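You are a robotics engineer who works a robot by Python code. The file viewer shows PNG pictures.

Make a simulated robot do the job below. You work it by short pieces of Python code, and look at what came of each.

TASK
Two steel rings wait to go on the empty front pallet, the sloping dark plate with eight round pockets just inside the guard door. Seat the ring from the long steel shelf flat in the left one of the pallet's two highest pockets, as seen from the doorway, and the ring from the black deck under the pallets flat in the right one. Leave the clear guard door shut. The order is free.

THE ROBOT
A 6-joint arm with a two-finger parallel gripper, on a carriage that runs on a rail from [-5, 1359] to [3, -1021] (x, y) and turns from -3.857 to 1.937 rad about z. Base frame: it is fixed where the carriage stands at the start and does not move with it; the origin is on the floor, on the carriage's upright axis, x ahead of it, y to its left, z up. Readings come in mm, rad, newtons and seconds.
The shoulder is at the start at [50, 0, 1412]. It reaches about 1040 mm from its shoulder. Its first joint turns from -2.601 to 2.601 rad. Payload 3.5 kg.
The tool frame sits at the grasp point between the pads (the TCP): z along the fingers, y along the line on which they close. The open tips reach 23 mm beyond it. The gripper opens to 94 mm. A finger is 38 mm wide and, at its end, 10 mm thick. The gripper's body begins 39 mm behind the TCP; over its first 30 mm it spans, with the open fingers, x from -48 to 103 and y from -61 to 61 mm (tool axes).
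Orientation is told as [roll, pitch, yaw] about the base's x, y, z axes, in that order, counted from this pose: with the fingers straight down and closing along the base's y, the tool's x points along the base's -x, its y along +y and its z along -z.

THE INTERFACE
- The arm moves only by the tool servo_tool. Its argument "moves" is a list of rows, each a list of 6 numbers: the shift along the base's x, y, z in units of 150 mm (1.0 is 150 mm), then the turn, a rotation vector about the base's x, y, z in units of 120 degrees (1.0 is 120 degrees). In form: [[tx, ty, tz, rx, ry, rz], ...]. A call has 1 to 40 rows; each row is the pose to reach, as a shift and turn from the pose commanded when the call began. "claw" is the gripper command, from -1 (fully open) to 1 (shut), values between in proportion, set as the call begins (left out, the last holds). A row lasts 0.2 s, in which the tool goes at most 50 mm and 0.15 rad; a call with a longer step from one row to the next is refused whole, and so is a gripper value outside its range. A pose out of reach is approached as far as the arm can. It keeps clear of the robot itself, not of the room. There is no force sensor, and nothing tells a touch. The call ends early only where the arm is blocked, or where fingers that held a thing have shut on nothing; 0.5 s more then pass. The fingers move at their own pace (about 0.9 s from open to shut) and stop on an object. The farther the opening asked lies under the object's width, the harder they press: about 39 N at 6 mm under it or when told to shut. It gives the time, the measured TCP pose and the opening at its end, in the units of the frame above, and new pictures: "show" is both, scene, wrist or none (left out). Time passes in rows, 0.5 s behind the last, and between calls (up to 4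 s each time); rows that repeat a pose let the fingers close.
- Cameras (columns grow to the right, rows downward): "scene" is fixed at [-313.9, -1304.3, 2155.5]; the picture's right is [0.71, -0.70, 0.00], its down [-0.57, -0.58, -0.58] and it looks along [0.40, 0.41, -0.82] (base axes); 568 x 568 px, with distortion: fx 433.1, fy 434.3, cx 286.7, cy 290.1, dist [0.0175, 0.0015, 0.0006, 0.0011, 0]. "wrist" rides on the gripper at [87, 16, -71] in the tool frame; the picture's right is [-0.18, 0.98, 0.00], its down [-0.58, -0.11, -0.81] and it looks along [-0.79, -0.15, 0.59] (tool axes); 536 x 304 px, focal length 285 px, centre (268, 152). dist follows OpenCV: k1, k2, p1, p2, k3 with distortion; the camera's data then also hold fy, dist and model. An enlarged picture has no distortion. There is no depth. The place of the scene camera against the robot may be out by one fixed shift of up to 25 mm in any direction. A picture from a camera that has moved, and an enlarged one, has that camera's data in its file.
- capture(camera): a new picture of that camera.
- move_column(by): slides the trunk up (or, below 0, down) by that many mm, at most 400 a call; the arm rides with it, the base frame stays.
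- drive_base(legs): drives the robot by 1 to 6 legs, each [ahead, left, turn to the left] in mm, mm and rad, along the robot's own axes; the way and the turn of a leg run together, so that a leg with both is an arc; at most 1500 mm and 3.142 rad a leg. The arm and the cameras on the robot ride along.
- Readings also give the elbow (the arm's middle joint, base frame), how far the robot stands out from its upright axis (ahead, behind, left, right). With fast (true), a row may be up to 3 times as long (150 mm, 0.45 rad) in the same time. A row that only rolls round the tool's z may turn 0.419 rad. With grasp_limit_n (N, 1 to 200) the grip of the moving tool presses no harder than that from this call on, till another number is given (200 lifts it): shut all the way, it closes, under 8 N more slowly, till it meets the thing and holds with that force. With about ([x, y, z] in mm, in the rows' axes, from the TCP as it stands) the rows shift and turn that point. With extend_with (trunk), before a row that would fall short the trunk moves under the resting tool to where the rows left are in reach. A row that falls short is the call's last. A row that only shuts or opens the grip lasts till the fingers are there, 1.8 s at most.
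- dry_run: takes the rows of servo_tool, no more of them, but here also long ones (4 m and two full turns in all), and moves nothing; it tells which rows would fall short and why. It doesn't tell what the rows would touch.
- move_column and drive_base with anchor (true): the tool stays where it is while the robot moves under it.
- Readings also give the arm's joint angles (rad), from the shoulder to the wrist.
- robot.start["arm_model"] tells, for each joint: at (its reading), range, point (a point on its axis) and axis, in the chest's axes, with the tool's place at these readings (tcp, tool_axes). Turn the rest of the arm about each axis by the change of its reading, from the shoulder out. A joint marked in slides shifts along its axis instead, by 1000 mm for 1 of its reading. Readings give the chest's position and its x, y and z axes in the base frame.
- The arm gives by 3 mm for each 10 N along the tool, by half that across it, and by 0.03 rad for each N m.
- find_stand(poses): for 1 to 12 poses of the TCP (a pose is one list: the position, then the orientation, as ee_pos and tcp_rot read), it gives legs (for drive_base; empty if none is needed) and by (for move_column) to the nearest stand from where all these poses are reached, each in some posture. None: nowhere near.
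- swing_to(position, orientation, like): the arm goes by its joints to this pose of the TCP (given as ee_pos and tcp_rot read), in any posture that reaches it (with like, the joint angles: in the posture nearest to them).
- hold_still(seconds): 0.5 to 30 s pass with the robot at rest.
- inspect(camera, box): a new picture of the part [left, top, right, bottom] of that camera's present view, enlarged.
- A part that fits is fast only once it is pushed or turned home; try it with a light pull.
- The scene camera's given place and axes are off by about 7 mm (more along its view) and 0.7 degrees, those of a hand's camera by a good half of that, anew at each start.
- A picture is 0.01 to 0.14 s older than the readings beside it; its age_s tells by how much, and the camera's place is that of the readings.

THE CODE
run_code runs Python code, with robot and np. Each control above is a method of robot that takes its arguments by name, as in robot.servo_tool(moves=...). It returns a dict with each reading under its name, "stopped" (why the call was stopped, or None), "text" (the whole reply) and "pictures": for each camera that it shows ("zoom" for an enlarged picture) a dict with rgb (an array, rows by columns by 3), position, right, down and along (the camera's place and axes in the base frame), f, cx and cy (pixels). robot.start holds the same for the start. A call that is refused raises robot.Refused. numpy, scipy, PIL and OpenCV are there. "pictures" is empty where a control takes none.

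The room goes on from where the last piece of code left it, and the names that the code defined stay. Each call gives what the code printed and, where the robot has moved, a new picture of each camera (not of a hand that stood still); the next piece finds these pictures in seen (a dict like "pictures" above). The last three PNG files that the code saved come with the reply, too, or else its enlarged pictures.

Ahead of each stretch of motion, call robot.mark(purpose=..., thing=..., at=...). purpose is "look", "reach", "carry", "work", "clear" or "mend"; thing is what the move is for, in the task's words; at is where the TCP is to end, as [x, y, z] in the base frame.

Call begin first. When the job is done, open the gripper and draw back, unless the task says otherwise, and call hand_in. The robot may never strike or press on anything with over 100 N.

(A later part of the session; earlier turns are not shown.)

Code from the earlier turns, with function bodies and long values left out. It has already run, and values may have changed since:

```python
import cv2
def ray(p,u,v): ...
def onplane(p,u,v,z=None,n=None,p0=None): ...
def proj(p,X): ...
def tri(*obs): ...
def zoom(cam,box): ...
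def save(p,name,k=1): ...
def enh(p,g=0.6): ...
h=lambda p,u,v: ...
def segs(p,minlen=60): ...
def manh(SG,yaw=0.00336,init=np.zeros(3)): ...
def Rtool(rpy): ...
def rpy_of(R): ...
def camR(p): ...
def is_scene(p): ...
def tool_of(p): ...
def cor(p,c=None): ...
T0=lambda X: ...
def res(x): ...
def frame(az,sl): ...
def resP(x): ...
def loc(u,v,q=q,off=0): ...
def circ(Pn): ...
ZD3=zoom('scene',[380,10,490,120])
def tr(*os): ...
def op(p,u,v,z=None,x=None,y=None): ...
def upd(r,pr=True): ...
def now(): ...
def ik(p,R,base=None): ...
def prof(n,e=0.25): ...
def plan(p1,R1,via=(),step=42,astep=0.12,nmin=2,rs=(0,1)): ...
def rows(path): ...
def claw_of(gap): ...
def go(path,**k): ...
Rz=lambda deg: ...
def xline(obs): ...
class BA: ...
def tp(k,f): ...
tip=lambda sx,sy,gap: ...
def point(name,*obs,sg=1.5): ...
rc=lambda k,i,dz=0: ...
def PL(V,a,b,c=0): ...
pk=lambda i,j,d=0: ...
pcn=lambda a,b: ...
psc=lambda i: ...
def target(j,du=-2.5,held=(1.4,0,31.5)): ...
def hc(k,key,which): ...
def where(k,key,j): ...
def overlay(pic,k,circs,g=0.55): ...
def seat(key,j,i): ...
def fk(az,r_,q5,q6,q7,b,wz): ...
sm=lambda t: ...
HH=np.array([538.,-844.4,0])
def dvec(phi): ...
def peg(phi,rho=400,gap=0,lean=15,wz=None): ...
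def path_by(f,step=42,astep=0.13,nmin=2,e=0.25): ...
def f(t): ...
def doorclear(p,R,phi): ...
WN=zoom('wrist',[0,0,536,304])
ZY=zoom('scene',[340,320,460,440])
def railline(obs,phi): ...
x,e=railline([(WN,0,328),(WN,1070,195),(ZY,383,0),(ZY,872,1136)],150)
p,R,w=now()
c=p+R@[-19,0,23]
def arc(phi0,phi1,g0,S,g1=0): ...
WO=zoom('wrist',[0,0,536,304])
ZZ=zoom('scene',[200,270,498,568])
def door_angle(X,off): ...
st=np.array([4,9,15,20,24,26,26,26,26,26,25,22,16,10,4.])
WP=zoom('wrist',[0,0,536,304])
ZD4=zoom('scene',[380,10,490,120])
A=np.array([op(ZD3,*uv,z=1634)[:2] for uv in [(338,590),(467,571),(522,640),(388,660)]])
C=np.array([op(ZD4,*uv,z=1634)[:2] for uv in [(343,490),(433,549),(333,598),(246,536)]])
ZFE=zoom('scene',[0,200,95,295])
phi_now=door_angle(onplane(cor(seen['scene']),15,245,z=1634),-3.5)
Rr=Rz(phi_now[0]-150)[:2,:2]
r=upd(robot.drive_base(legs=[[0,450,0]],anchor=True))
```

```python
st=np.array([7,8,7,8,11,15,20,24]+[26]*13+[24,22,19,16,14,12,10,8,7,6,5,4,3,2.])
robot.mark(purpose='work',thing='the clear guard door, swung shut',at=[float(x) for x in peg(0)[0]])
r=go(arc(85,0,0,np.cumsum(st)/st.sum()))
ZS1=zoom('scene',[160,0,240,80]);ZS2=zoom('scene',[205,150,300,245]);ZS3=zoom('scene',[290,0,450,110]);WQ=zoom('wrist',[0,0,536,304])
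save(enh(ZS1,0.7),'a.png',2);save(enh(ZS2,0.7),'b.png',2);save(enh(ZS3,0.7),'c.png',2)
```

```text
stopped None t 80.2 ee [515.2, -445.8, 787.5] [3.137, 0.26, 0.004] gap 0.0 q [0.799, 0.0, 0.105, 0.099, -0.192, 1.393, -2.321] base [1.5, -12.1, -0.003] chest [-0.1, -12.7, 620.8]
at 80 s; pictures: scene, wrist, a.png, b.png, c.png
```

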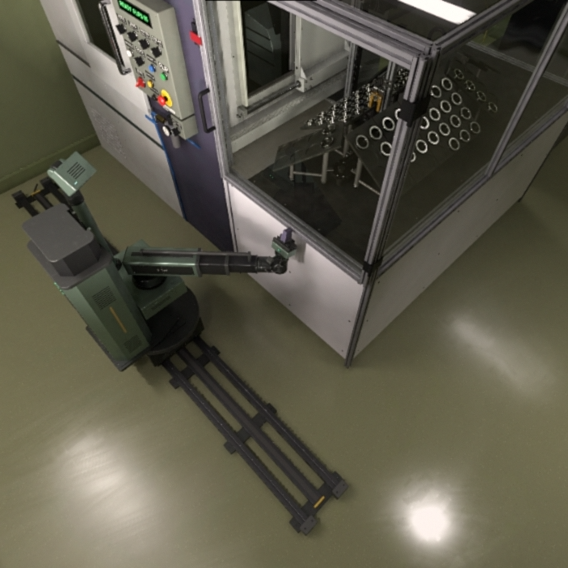

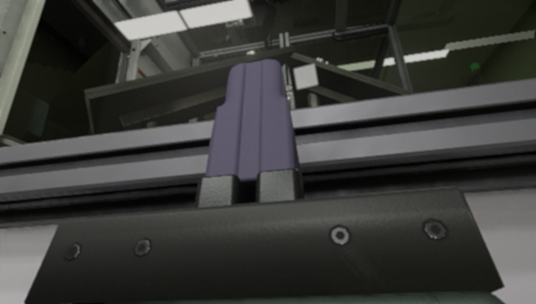

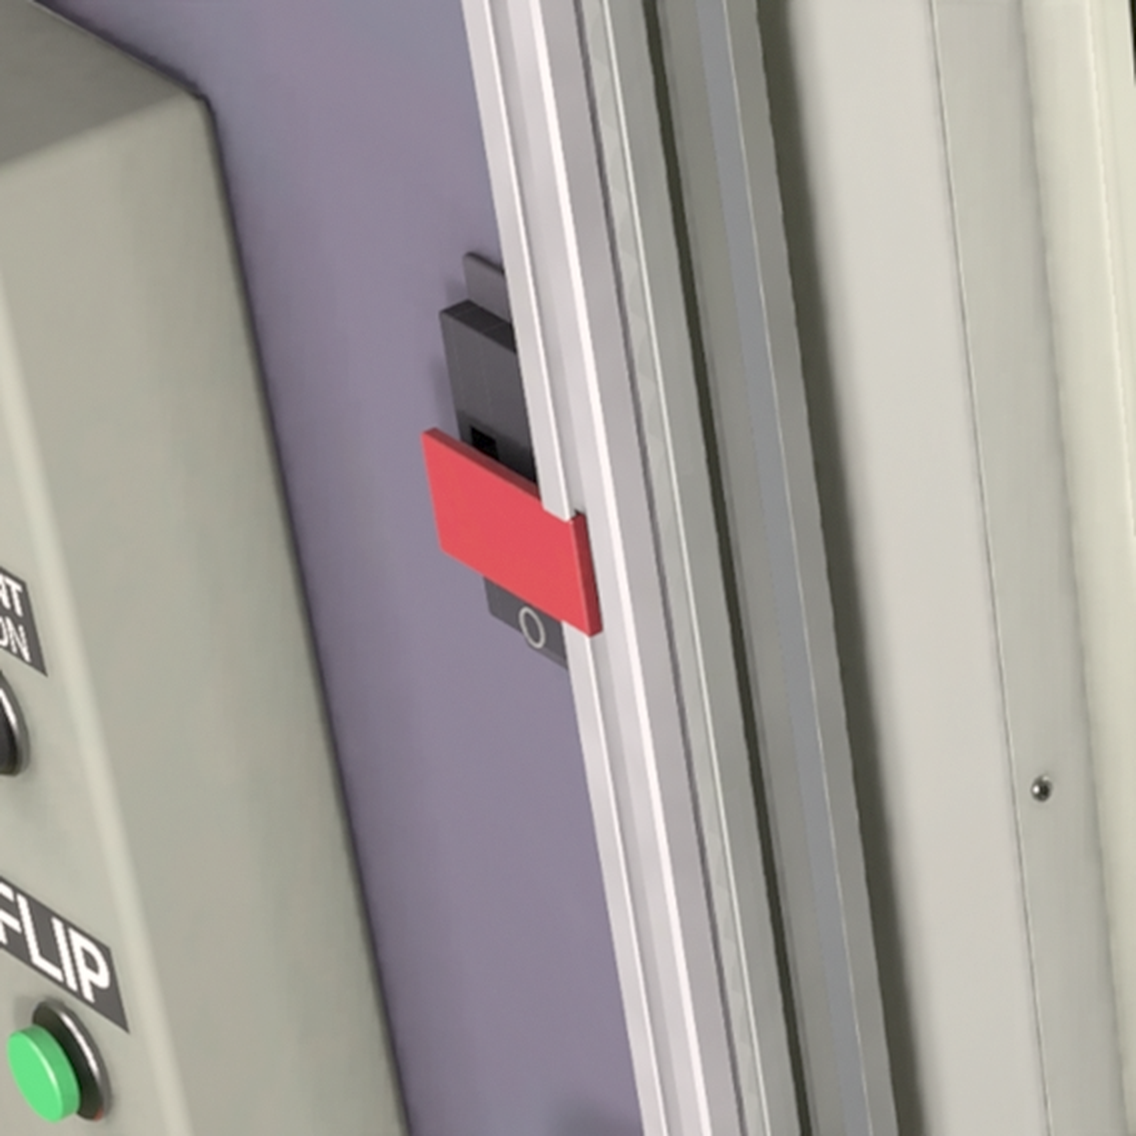

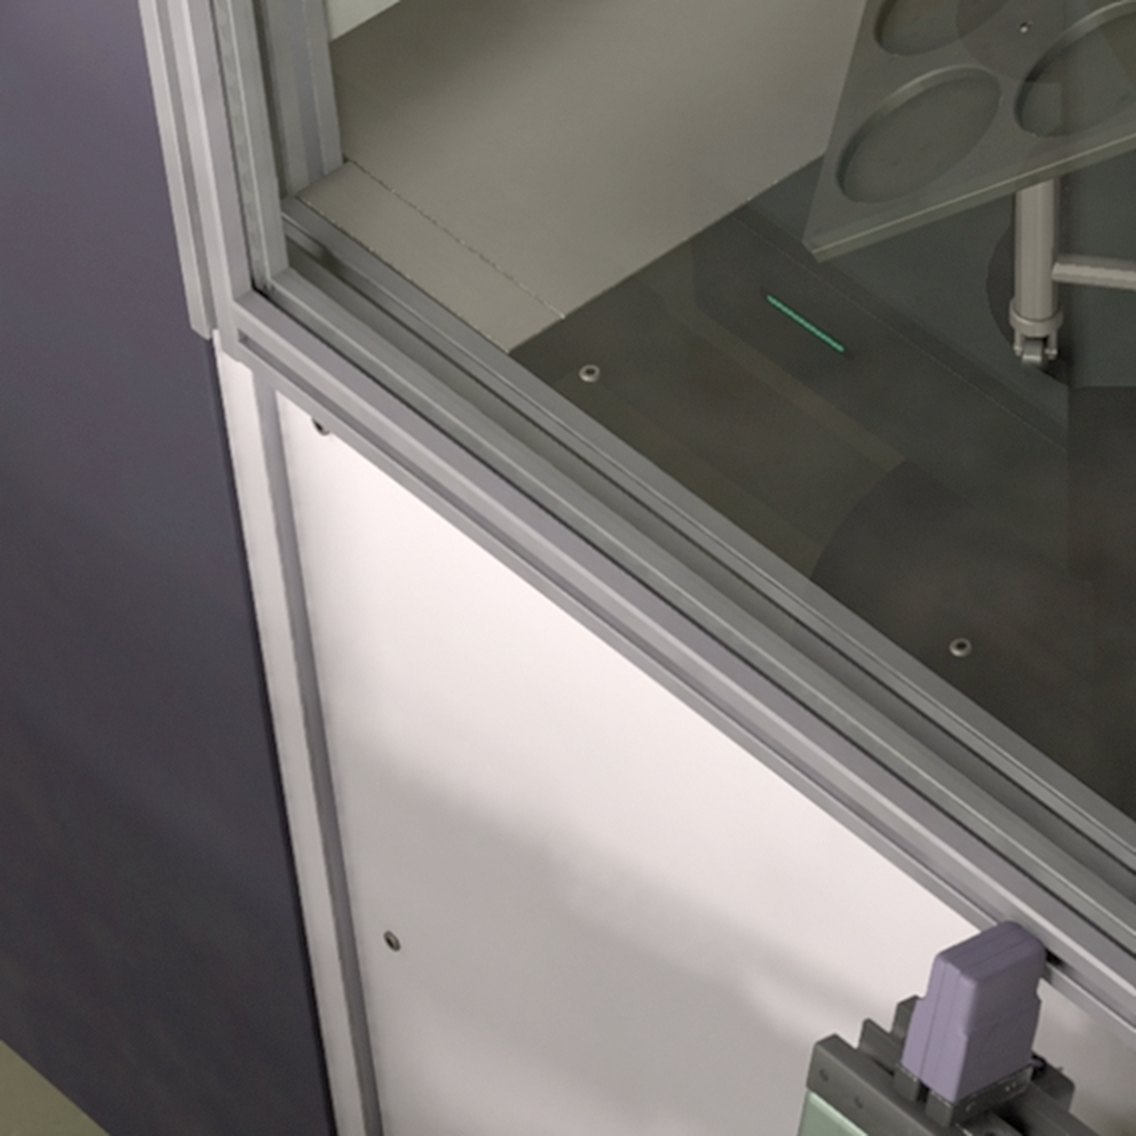

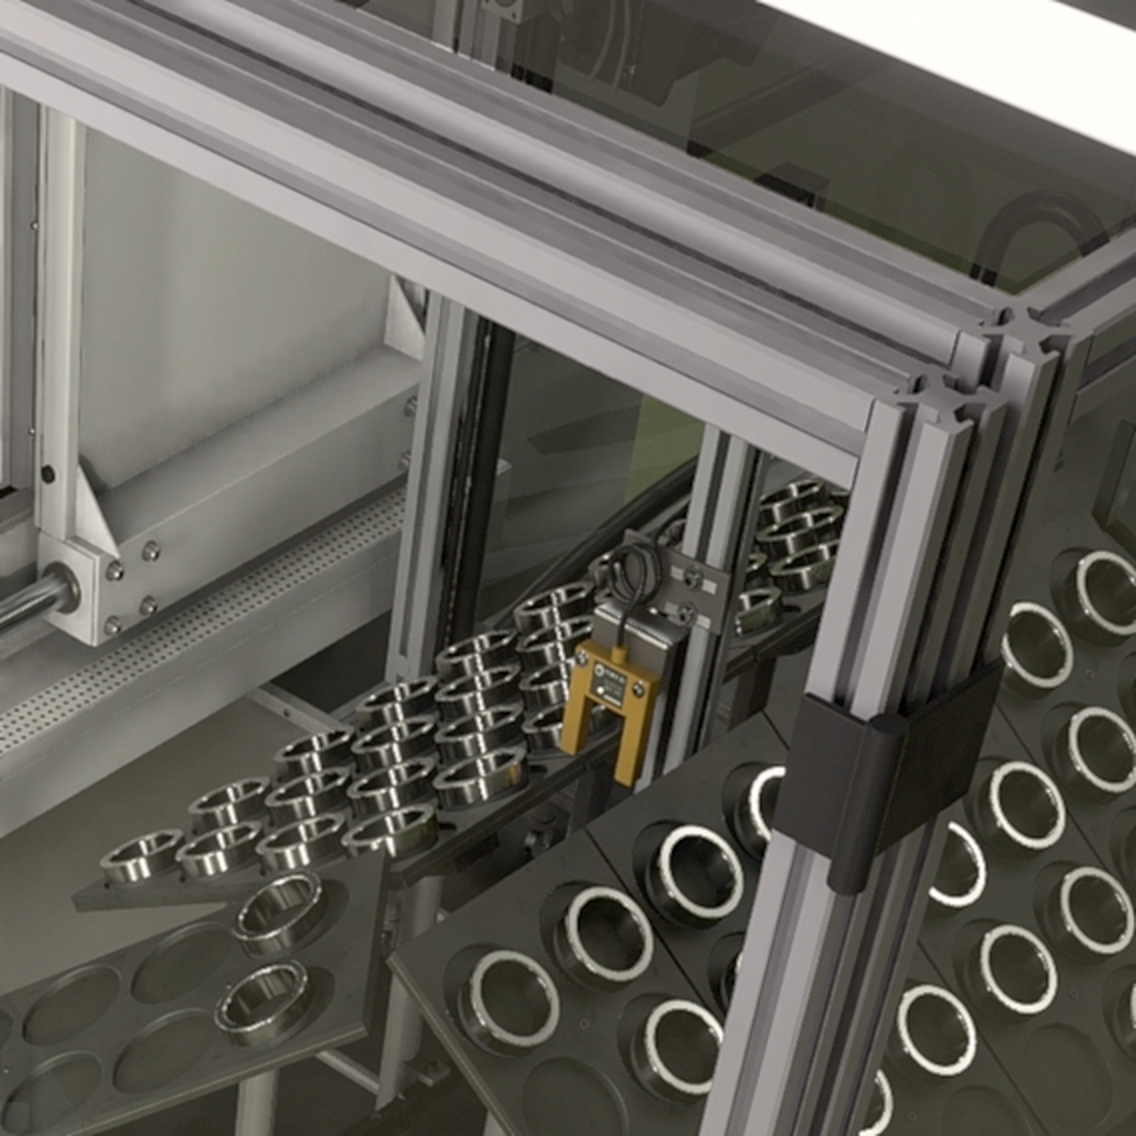

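```python
a=op(ZS2,191,327,z=782);b=op(ZS3,950,433,z=1634);print('free corner',a,'hinge corner',b,np.degrees(np.arctan2(*(a-b)[[1,0]]))-90.19)
def hdirs(pic,minlen=120):
    g=cv2.cvtColor(enh(pic,0.7),cv2.COLOR_RGB2GRAY);L=cv2.createLineSegmentDetector(cv2.LSD_REFINE_ADV).detect(g)[0].reshape(-1,4);out=[]
    for x1,y1,x2,y2 in L:
        l=np.hypot(x2-x1,y2-y1)
        if l<minlen: continue
        A=onplane(cor(pic),x1+.5,y1+.5,z=800);Bq=onplane(cor(pic),x2+.5,y2+.5,z=800);an=np.degrees(np.arctan2(*(A-Bq)[[1,0]]))%180-90.19
        if abs(an)<4: out.append((round(float((A[0]+Bq[0])/2),1),round(float(an),2),int(l)))
    return sorted(out)
print(hdirs(ZS2));print(hdirs(ZS3))
ZS4=zoom('scene',[215,160,385,300]);print(hdirs(ZS4,150))
save(enh(WQ,0.6),'a.png',2);save(enh(ZS4,0.7),'b.png',2)
ZS5=zoom('scene',[100,0,215,140]);save(enh(ZS5,0.8),'c.png',2)
```

```text
free corner [538.24  15.04 782.  ] hinge corner [ 541.47 -839.28 1634.  ] 0.026939369457878115
[(528.7, 0.0, 406), (535.3, 0.01, 476), (539.6, 0.0, 272), (545.6, 0.02, 492), (548.6, 0.02, 566), (557.4, 0.0, 552), (560.0, -0.02, 538), (564.8, 0.08, 519), (567.2, 0.01, 539), (575.6, -0.02, 528), (584.7, -0.01, 517), (587.3, -0.02, 492), (594.7, -0.09, 132), (595.1, -0.03, 179), (602.9, 0.05, 498), (604.1, -0.22, 121)]
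[(1851.4, 0.03, 192), (1852.4, 0.19, 233), (1893.9, -0.01, 471), (1901.4, -0.08, 195), (1902.3, -0.04, 149), (1916.1, -0.01, 195), (1931.6, 0.04, 251), (1982.3, -0.02, 469), (2021.0, 0.66, 160), (2032.1, 0.0, 447), (2054.7, 0.09, 449), (2074.1, 0.15, 439), (2122.8, -0.01, 400), (2147.7, 0.07, 136), (2162.5, 0.02, 146), (2173.0, -0.02, 165), (2199.4, -0.1, 281), (2485.6, -0.25, 203)]
[(260.7, 0.03, 210), (530.2, 0.02, 214), (530.7, -0.2, 267), (536.9, 0.0, 273), (541.4, 0.24, 266), (549.6, 0.02, 568), (557.4, -0.01, 562), (561.9, -0.22, 323), (568.4, -0.01, 531), (576.0, 0.03, 535), (587.9, -0.01, 523), (603.9, 0.0, 479)]
at 80 s; pictures: a.png, b.png, c.png
```

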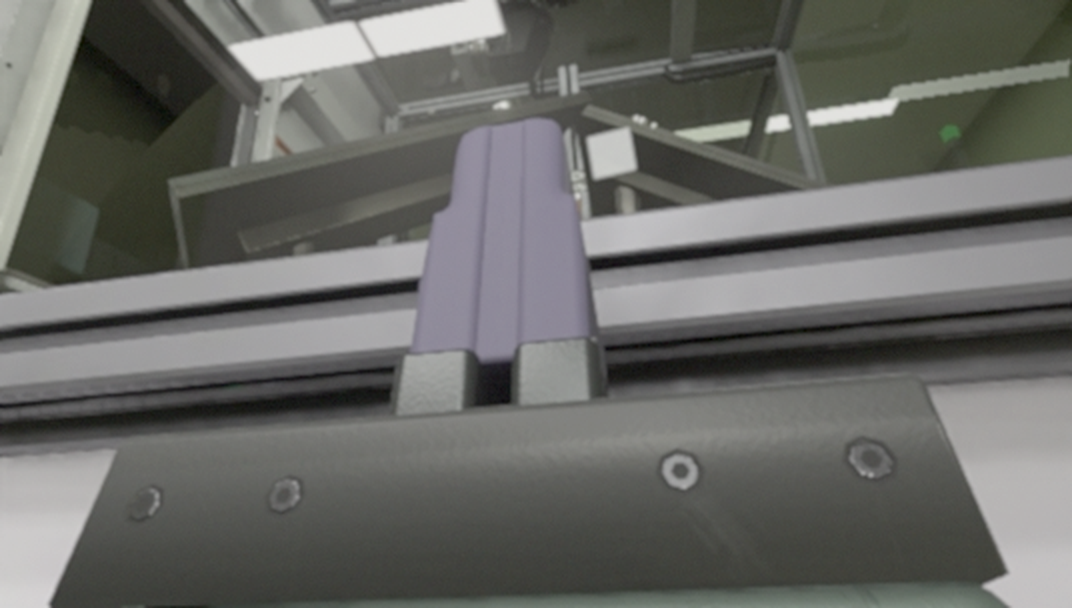

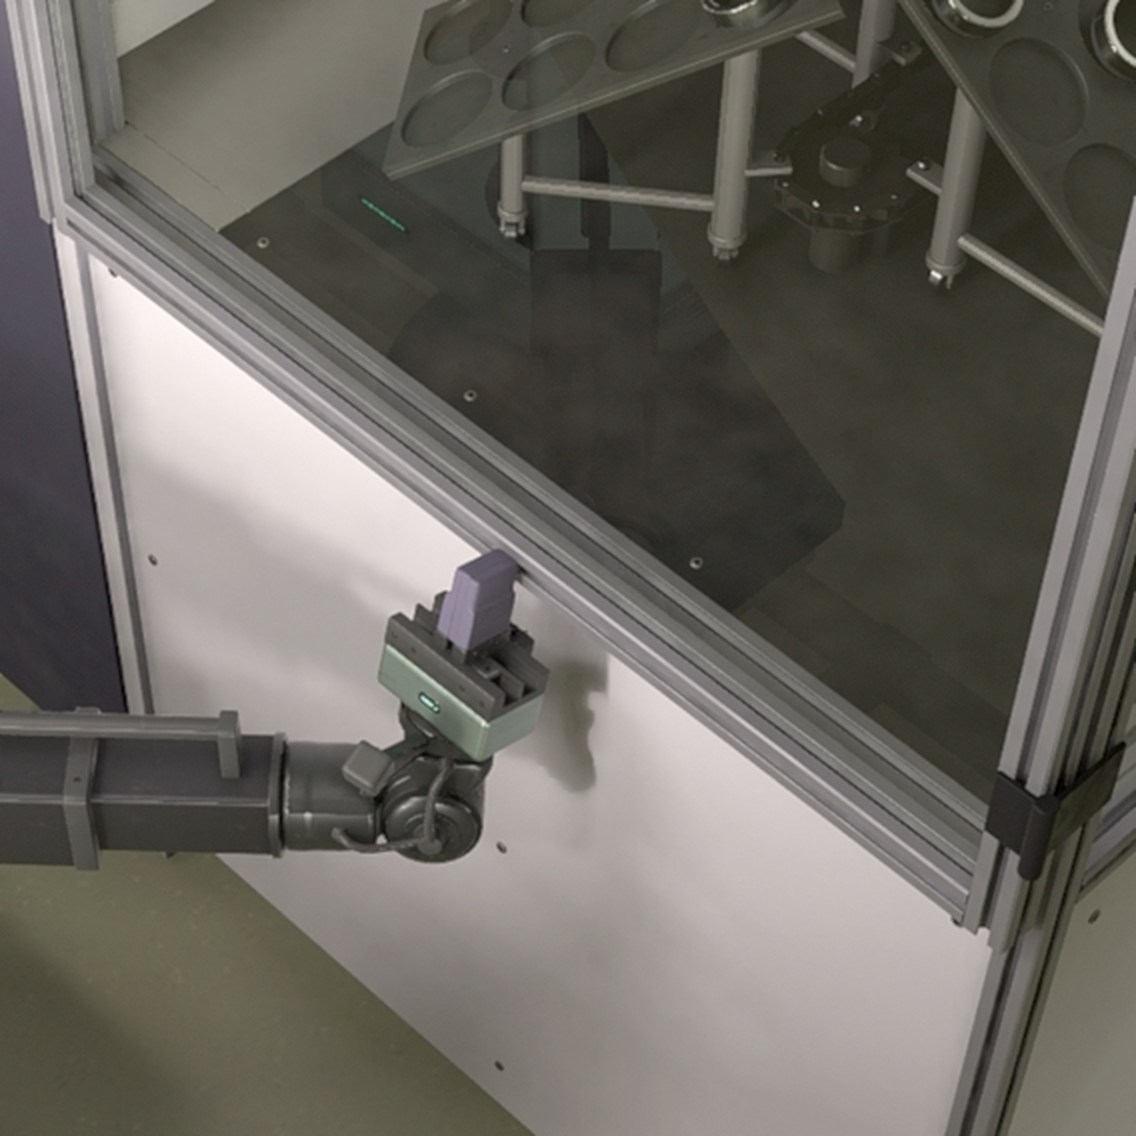

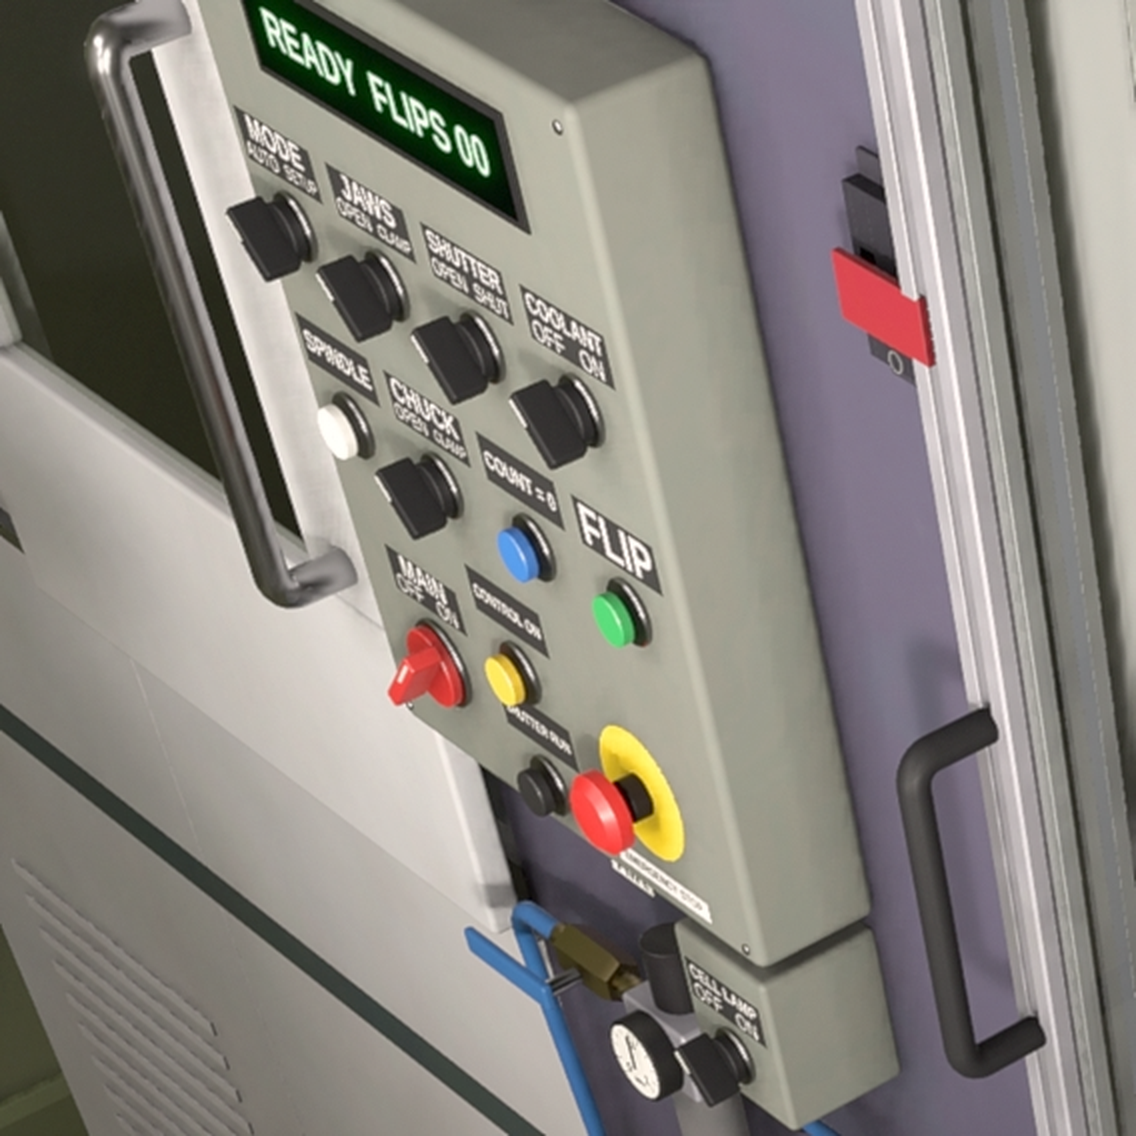

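```python
p,R,w=now()
robot.mark(purpose='clear',thing='the clear guard door',at=[float(p[0]-150),float(p[1]),float(p[2])])
r=go(plan(p+[-150,0,0],R,step=36),claw=-1)
ZS6=zoom('scene',[205,150,300,245]);print(hdirs(ZS6))
ZS7=zoom('scene',[300,105,360,165]);ZS8=zoom('scene',[160,0,240,80])
save(enh(ZS7,0.55),'a.png',2);save(enh(ZS8,0.7),'b.png',2)
```

```text
stopped None t 81.7 ee [365.7, -445.5, 788.0] [-3.14, 0.263, 0.005] gap 93.6 q [1.012, 0.0, 0.058, 0.052, -0.225, 1.431, -2.108] base [1.5, -12.1, -0.003] chest [-0.0, -12.7, 621.0]
[(528.8, 0.01, 426), (535.5, 0.01, 563), (539.7, -0.05, 435), (545.7, 0.01, 565), (548.6, 0.01, 566), (557.4, 0.0, 553), (560.1, -0.02, 528), (564.8, 0.08, 515), (567.2, 0.01, 539), (575.6, -0.03, 528), (584.7, -0.01, 517), (587.3, -0.02, 490), (594.7, -0.05, 120), (595.1, -0.03, 179), (602.9, 0.05, 521), (604.1, -0.19, 123)]
at 82 s; pictures: scene, wrist, a.png, b.png
```

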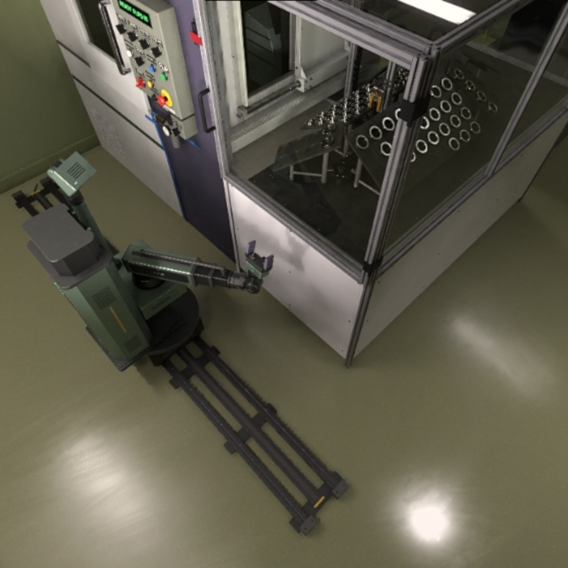

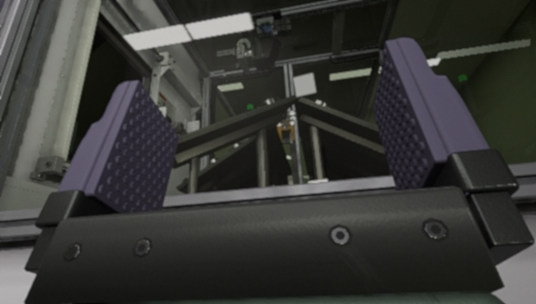

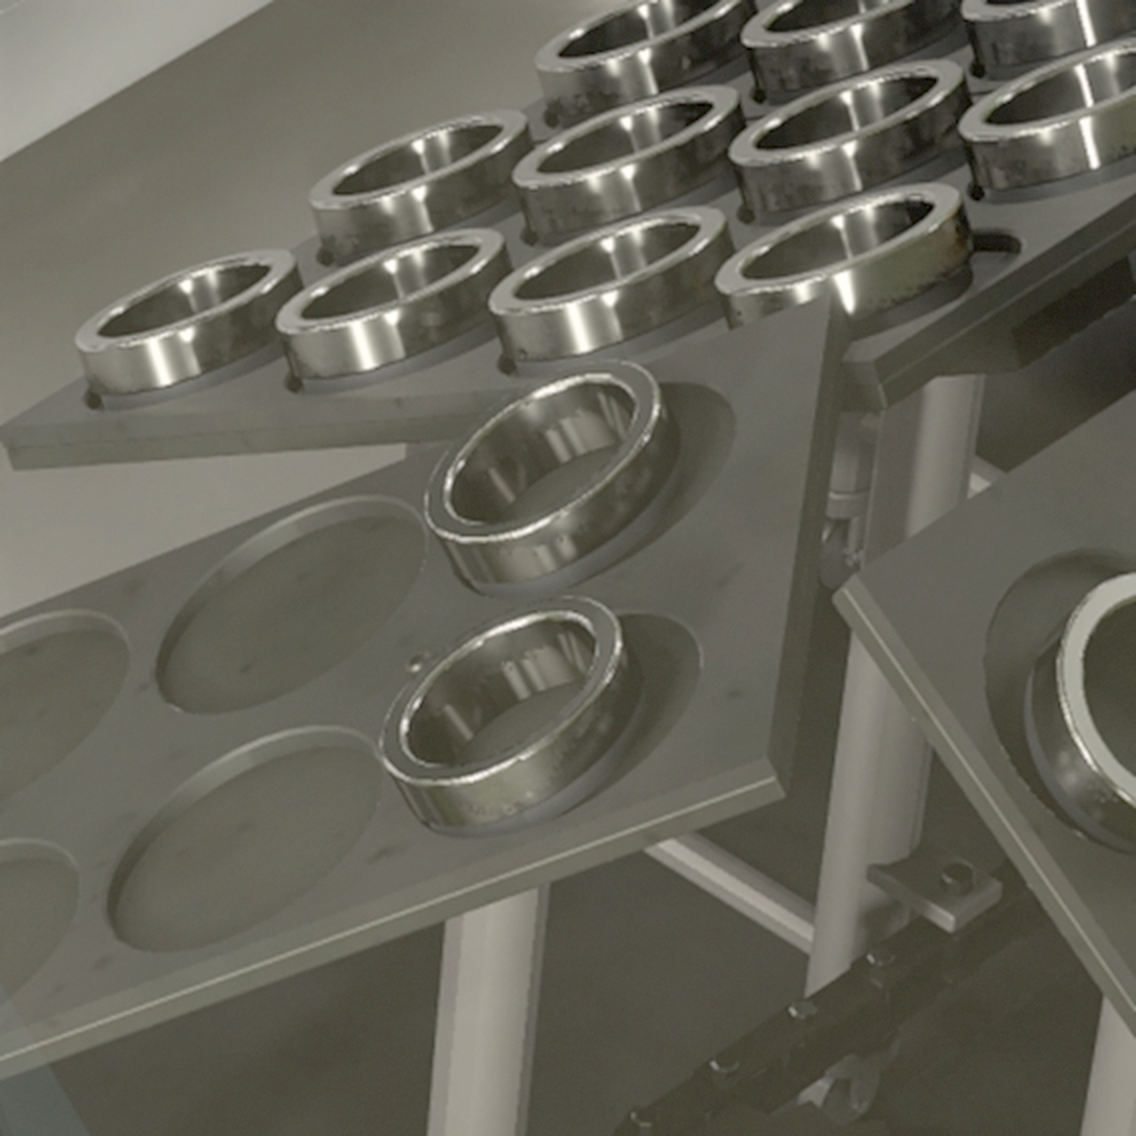

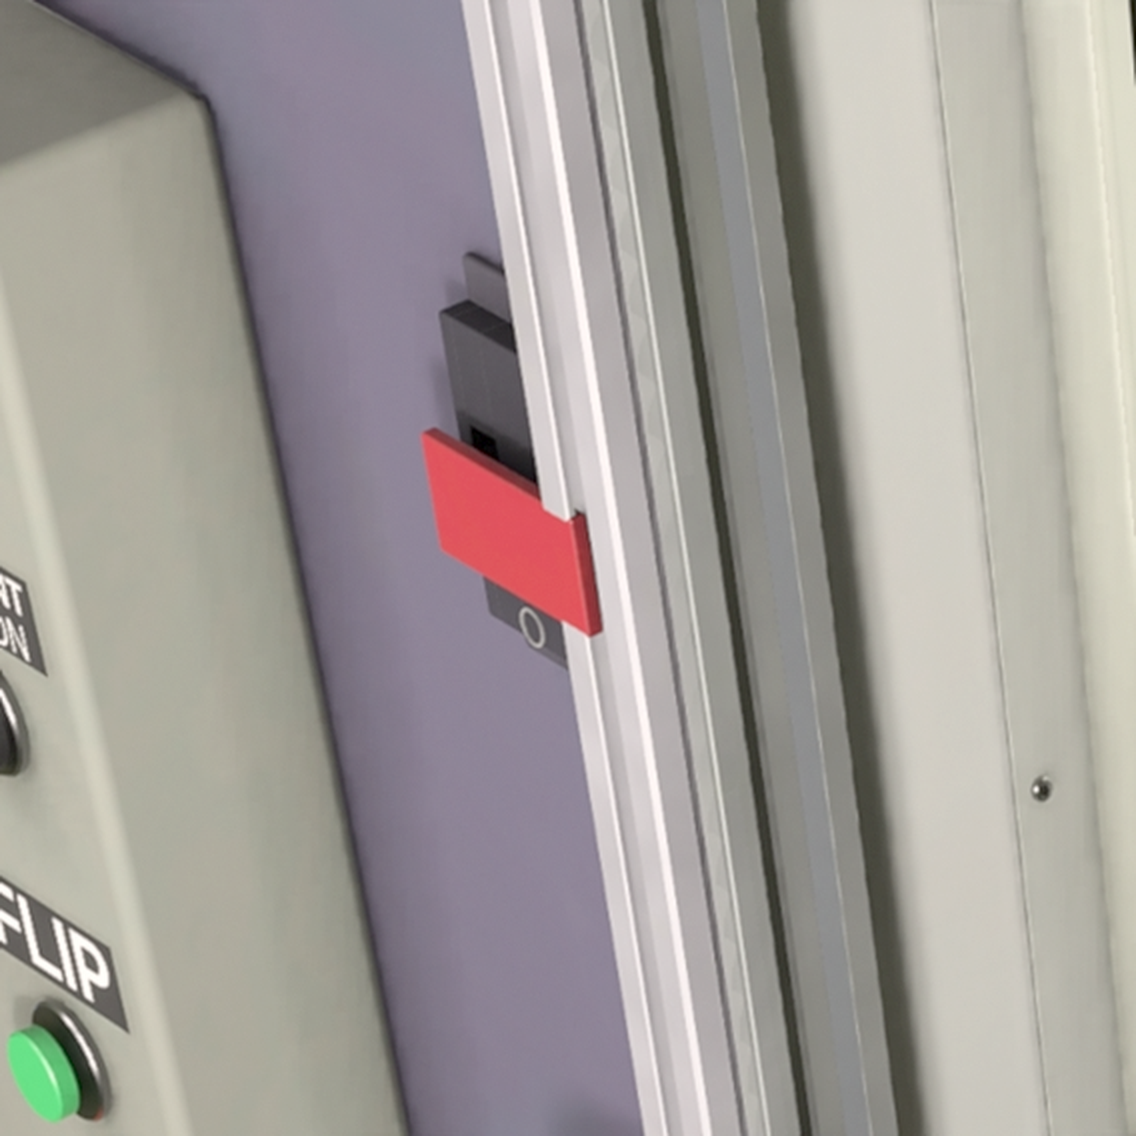

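Request:
hand_in()

```text
Handed in.
```

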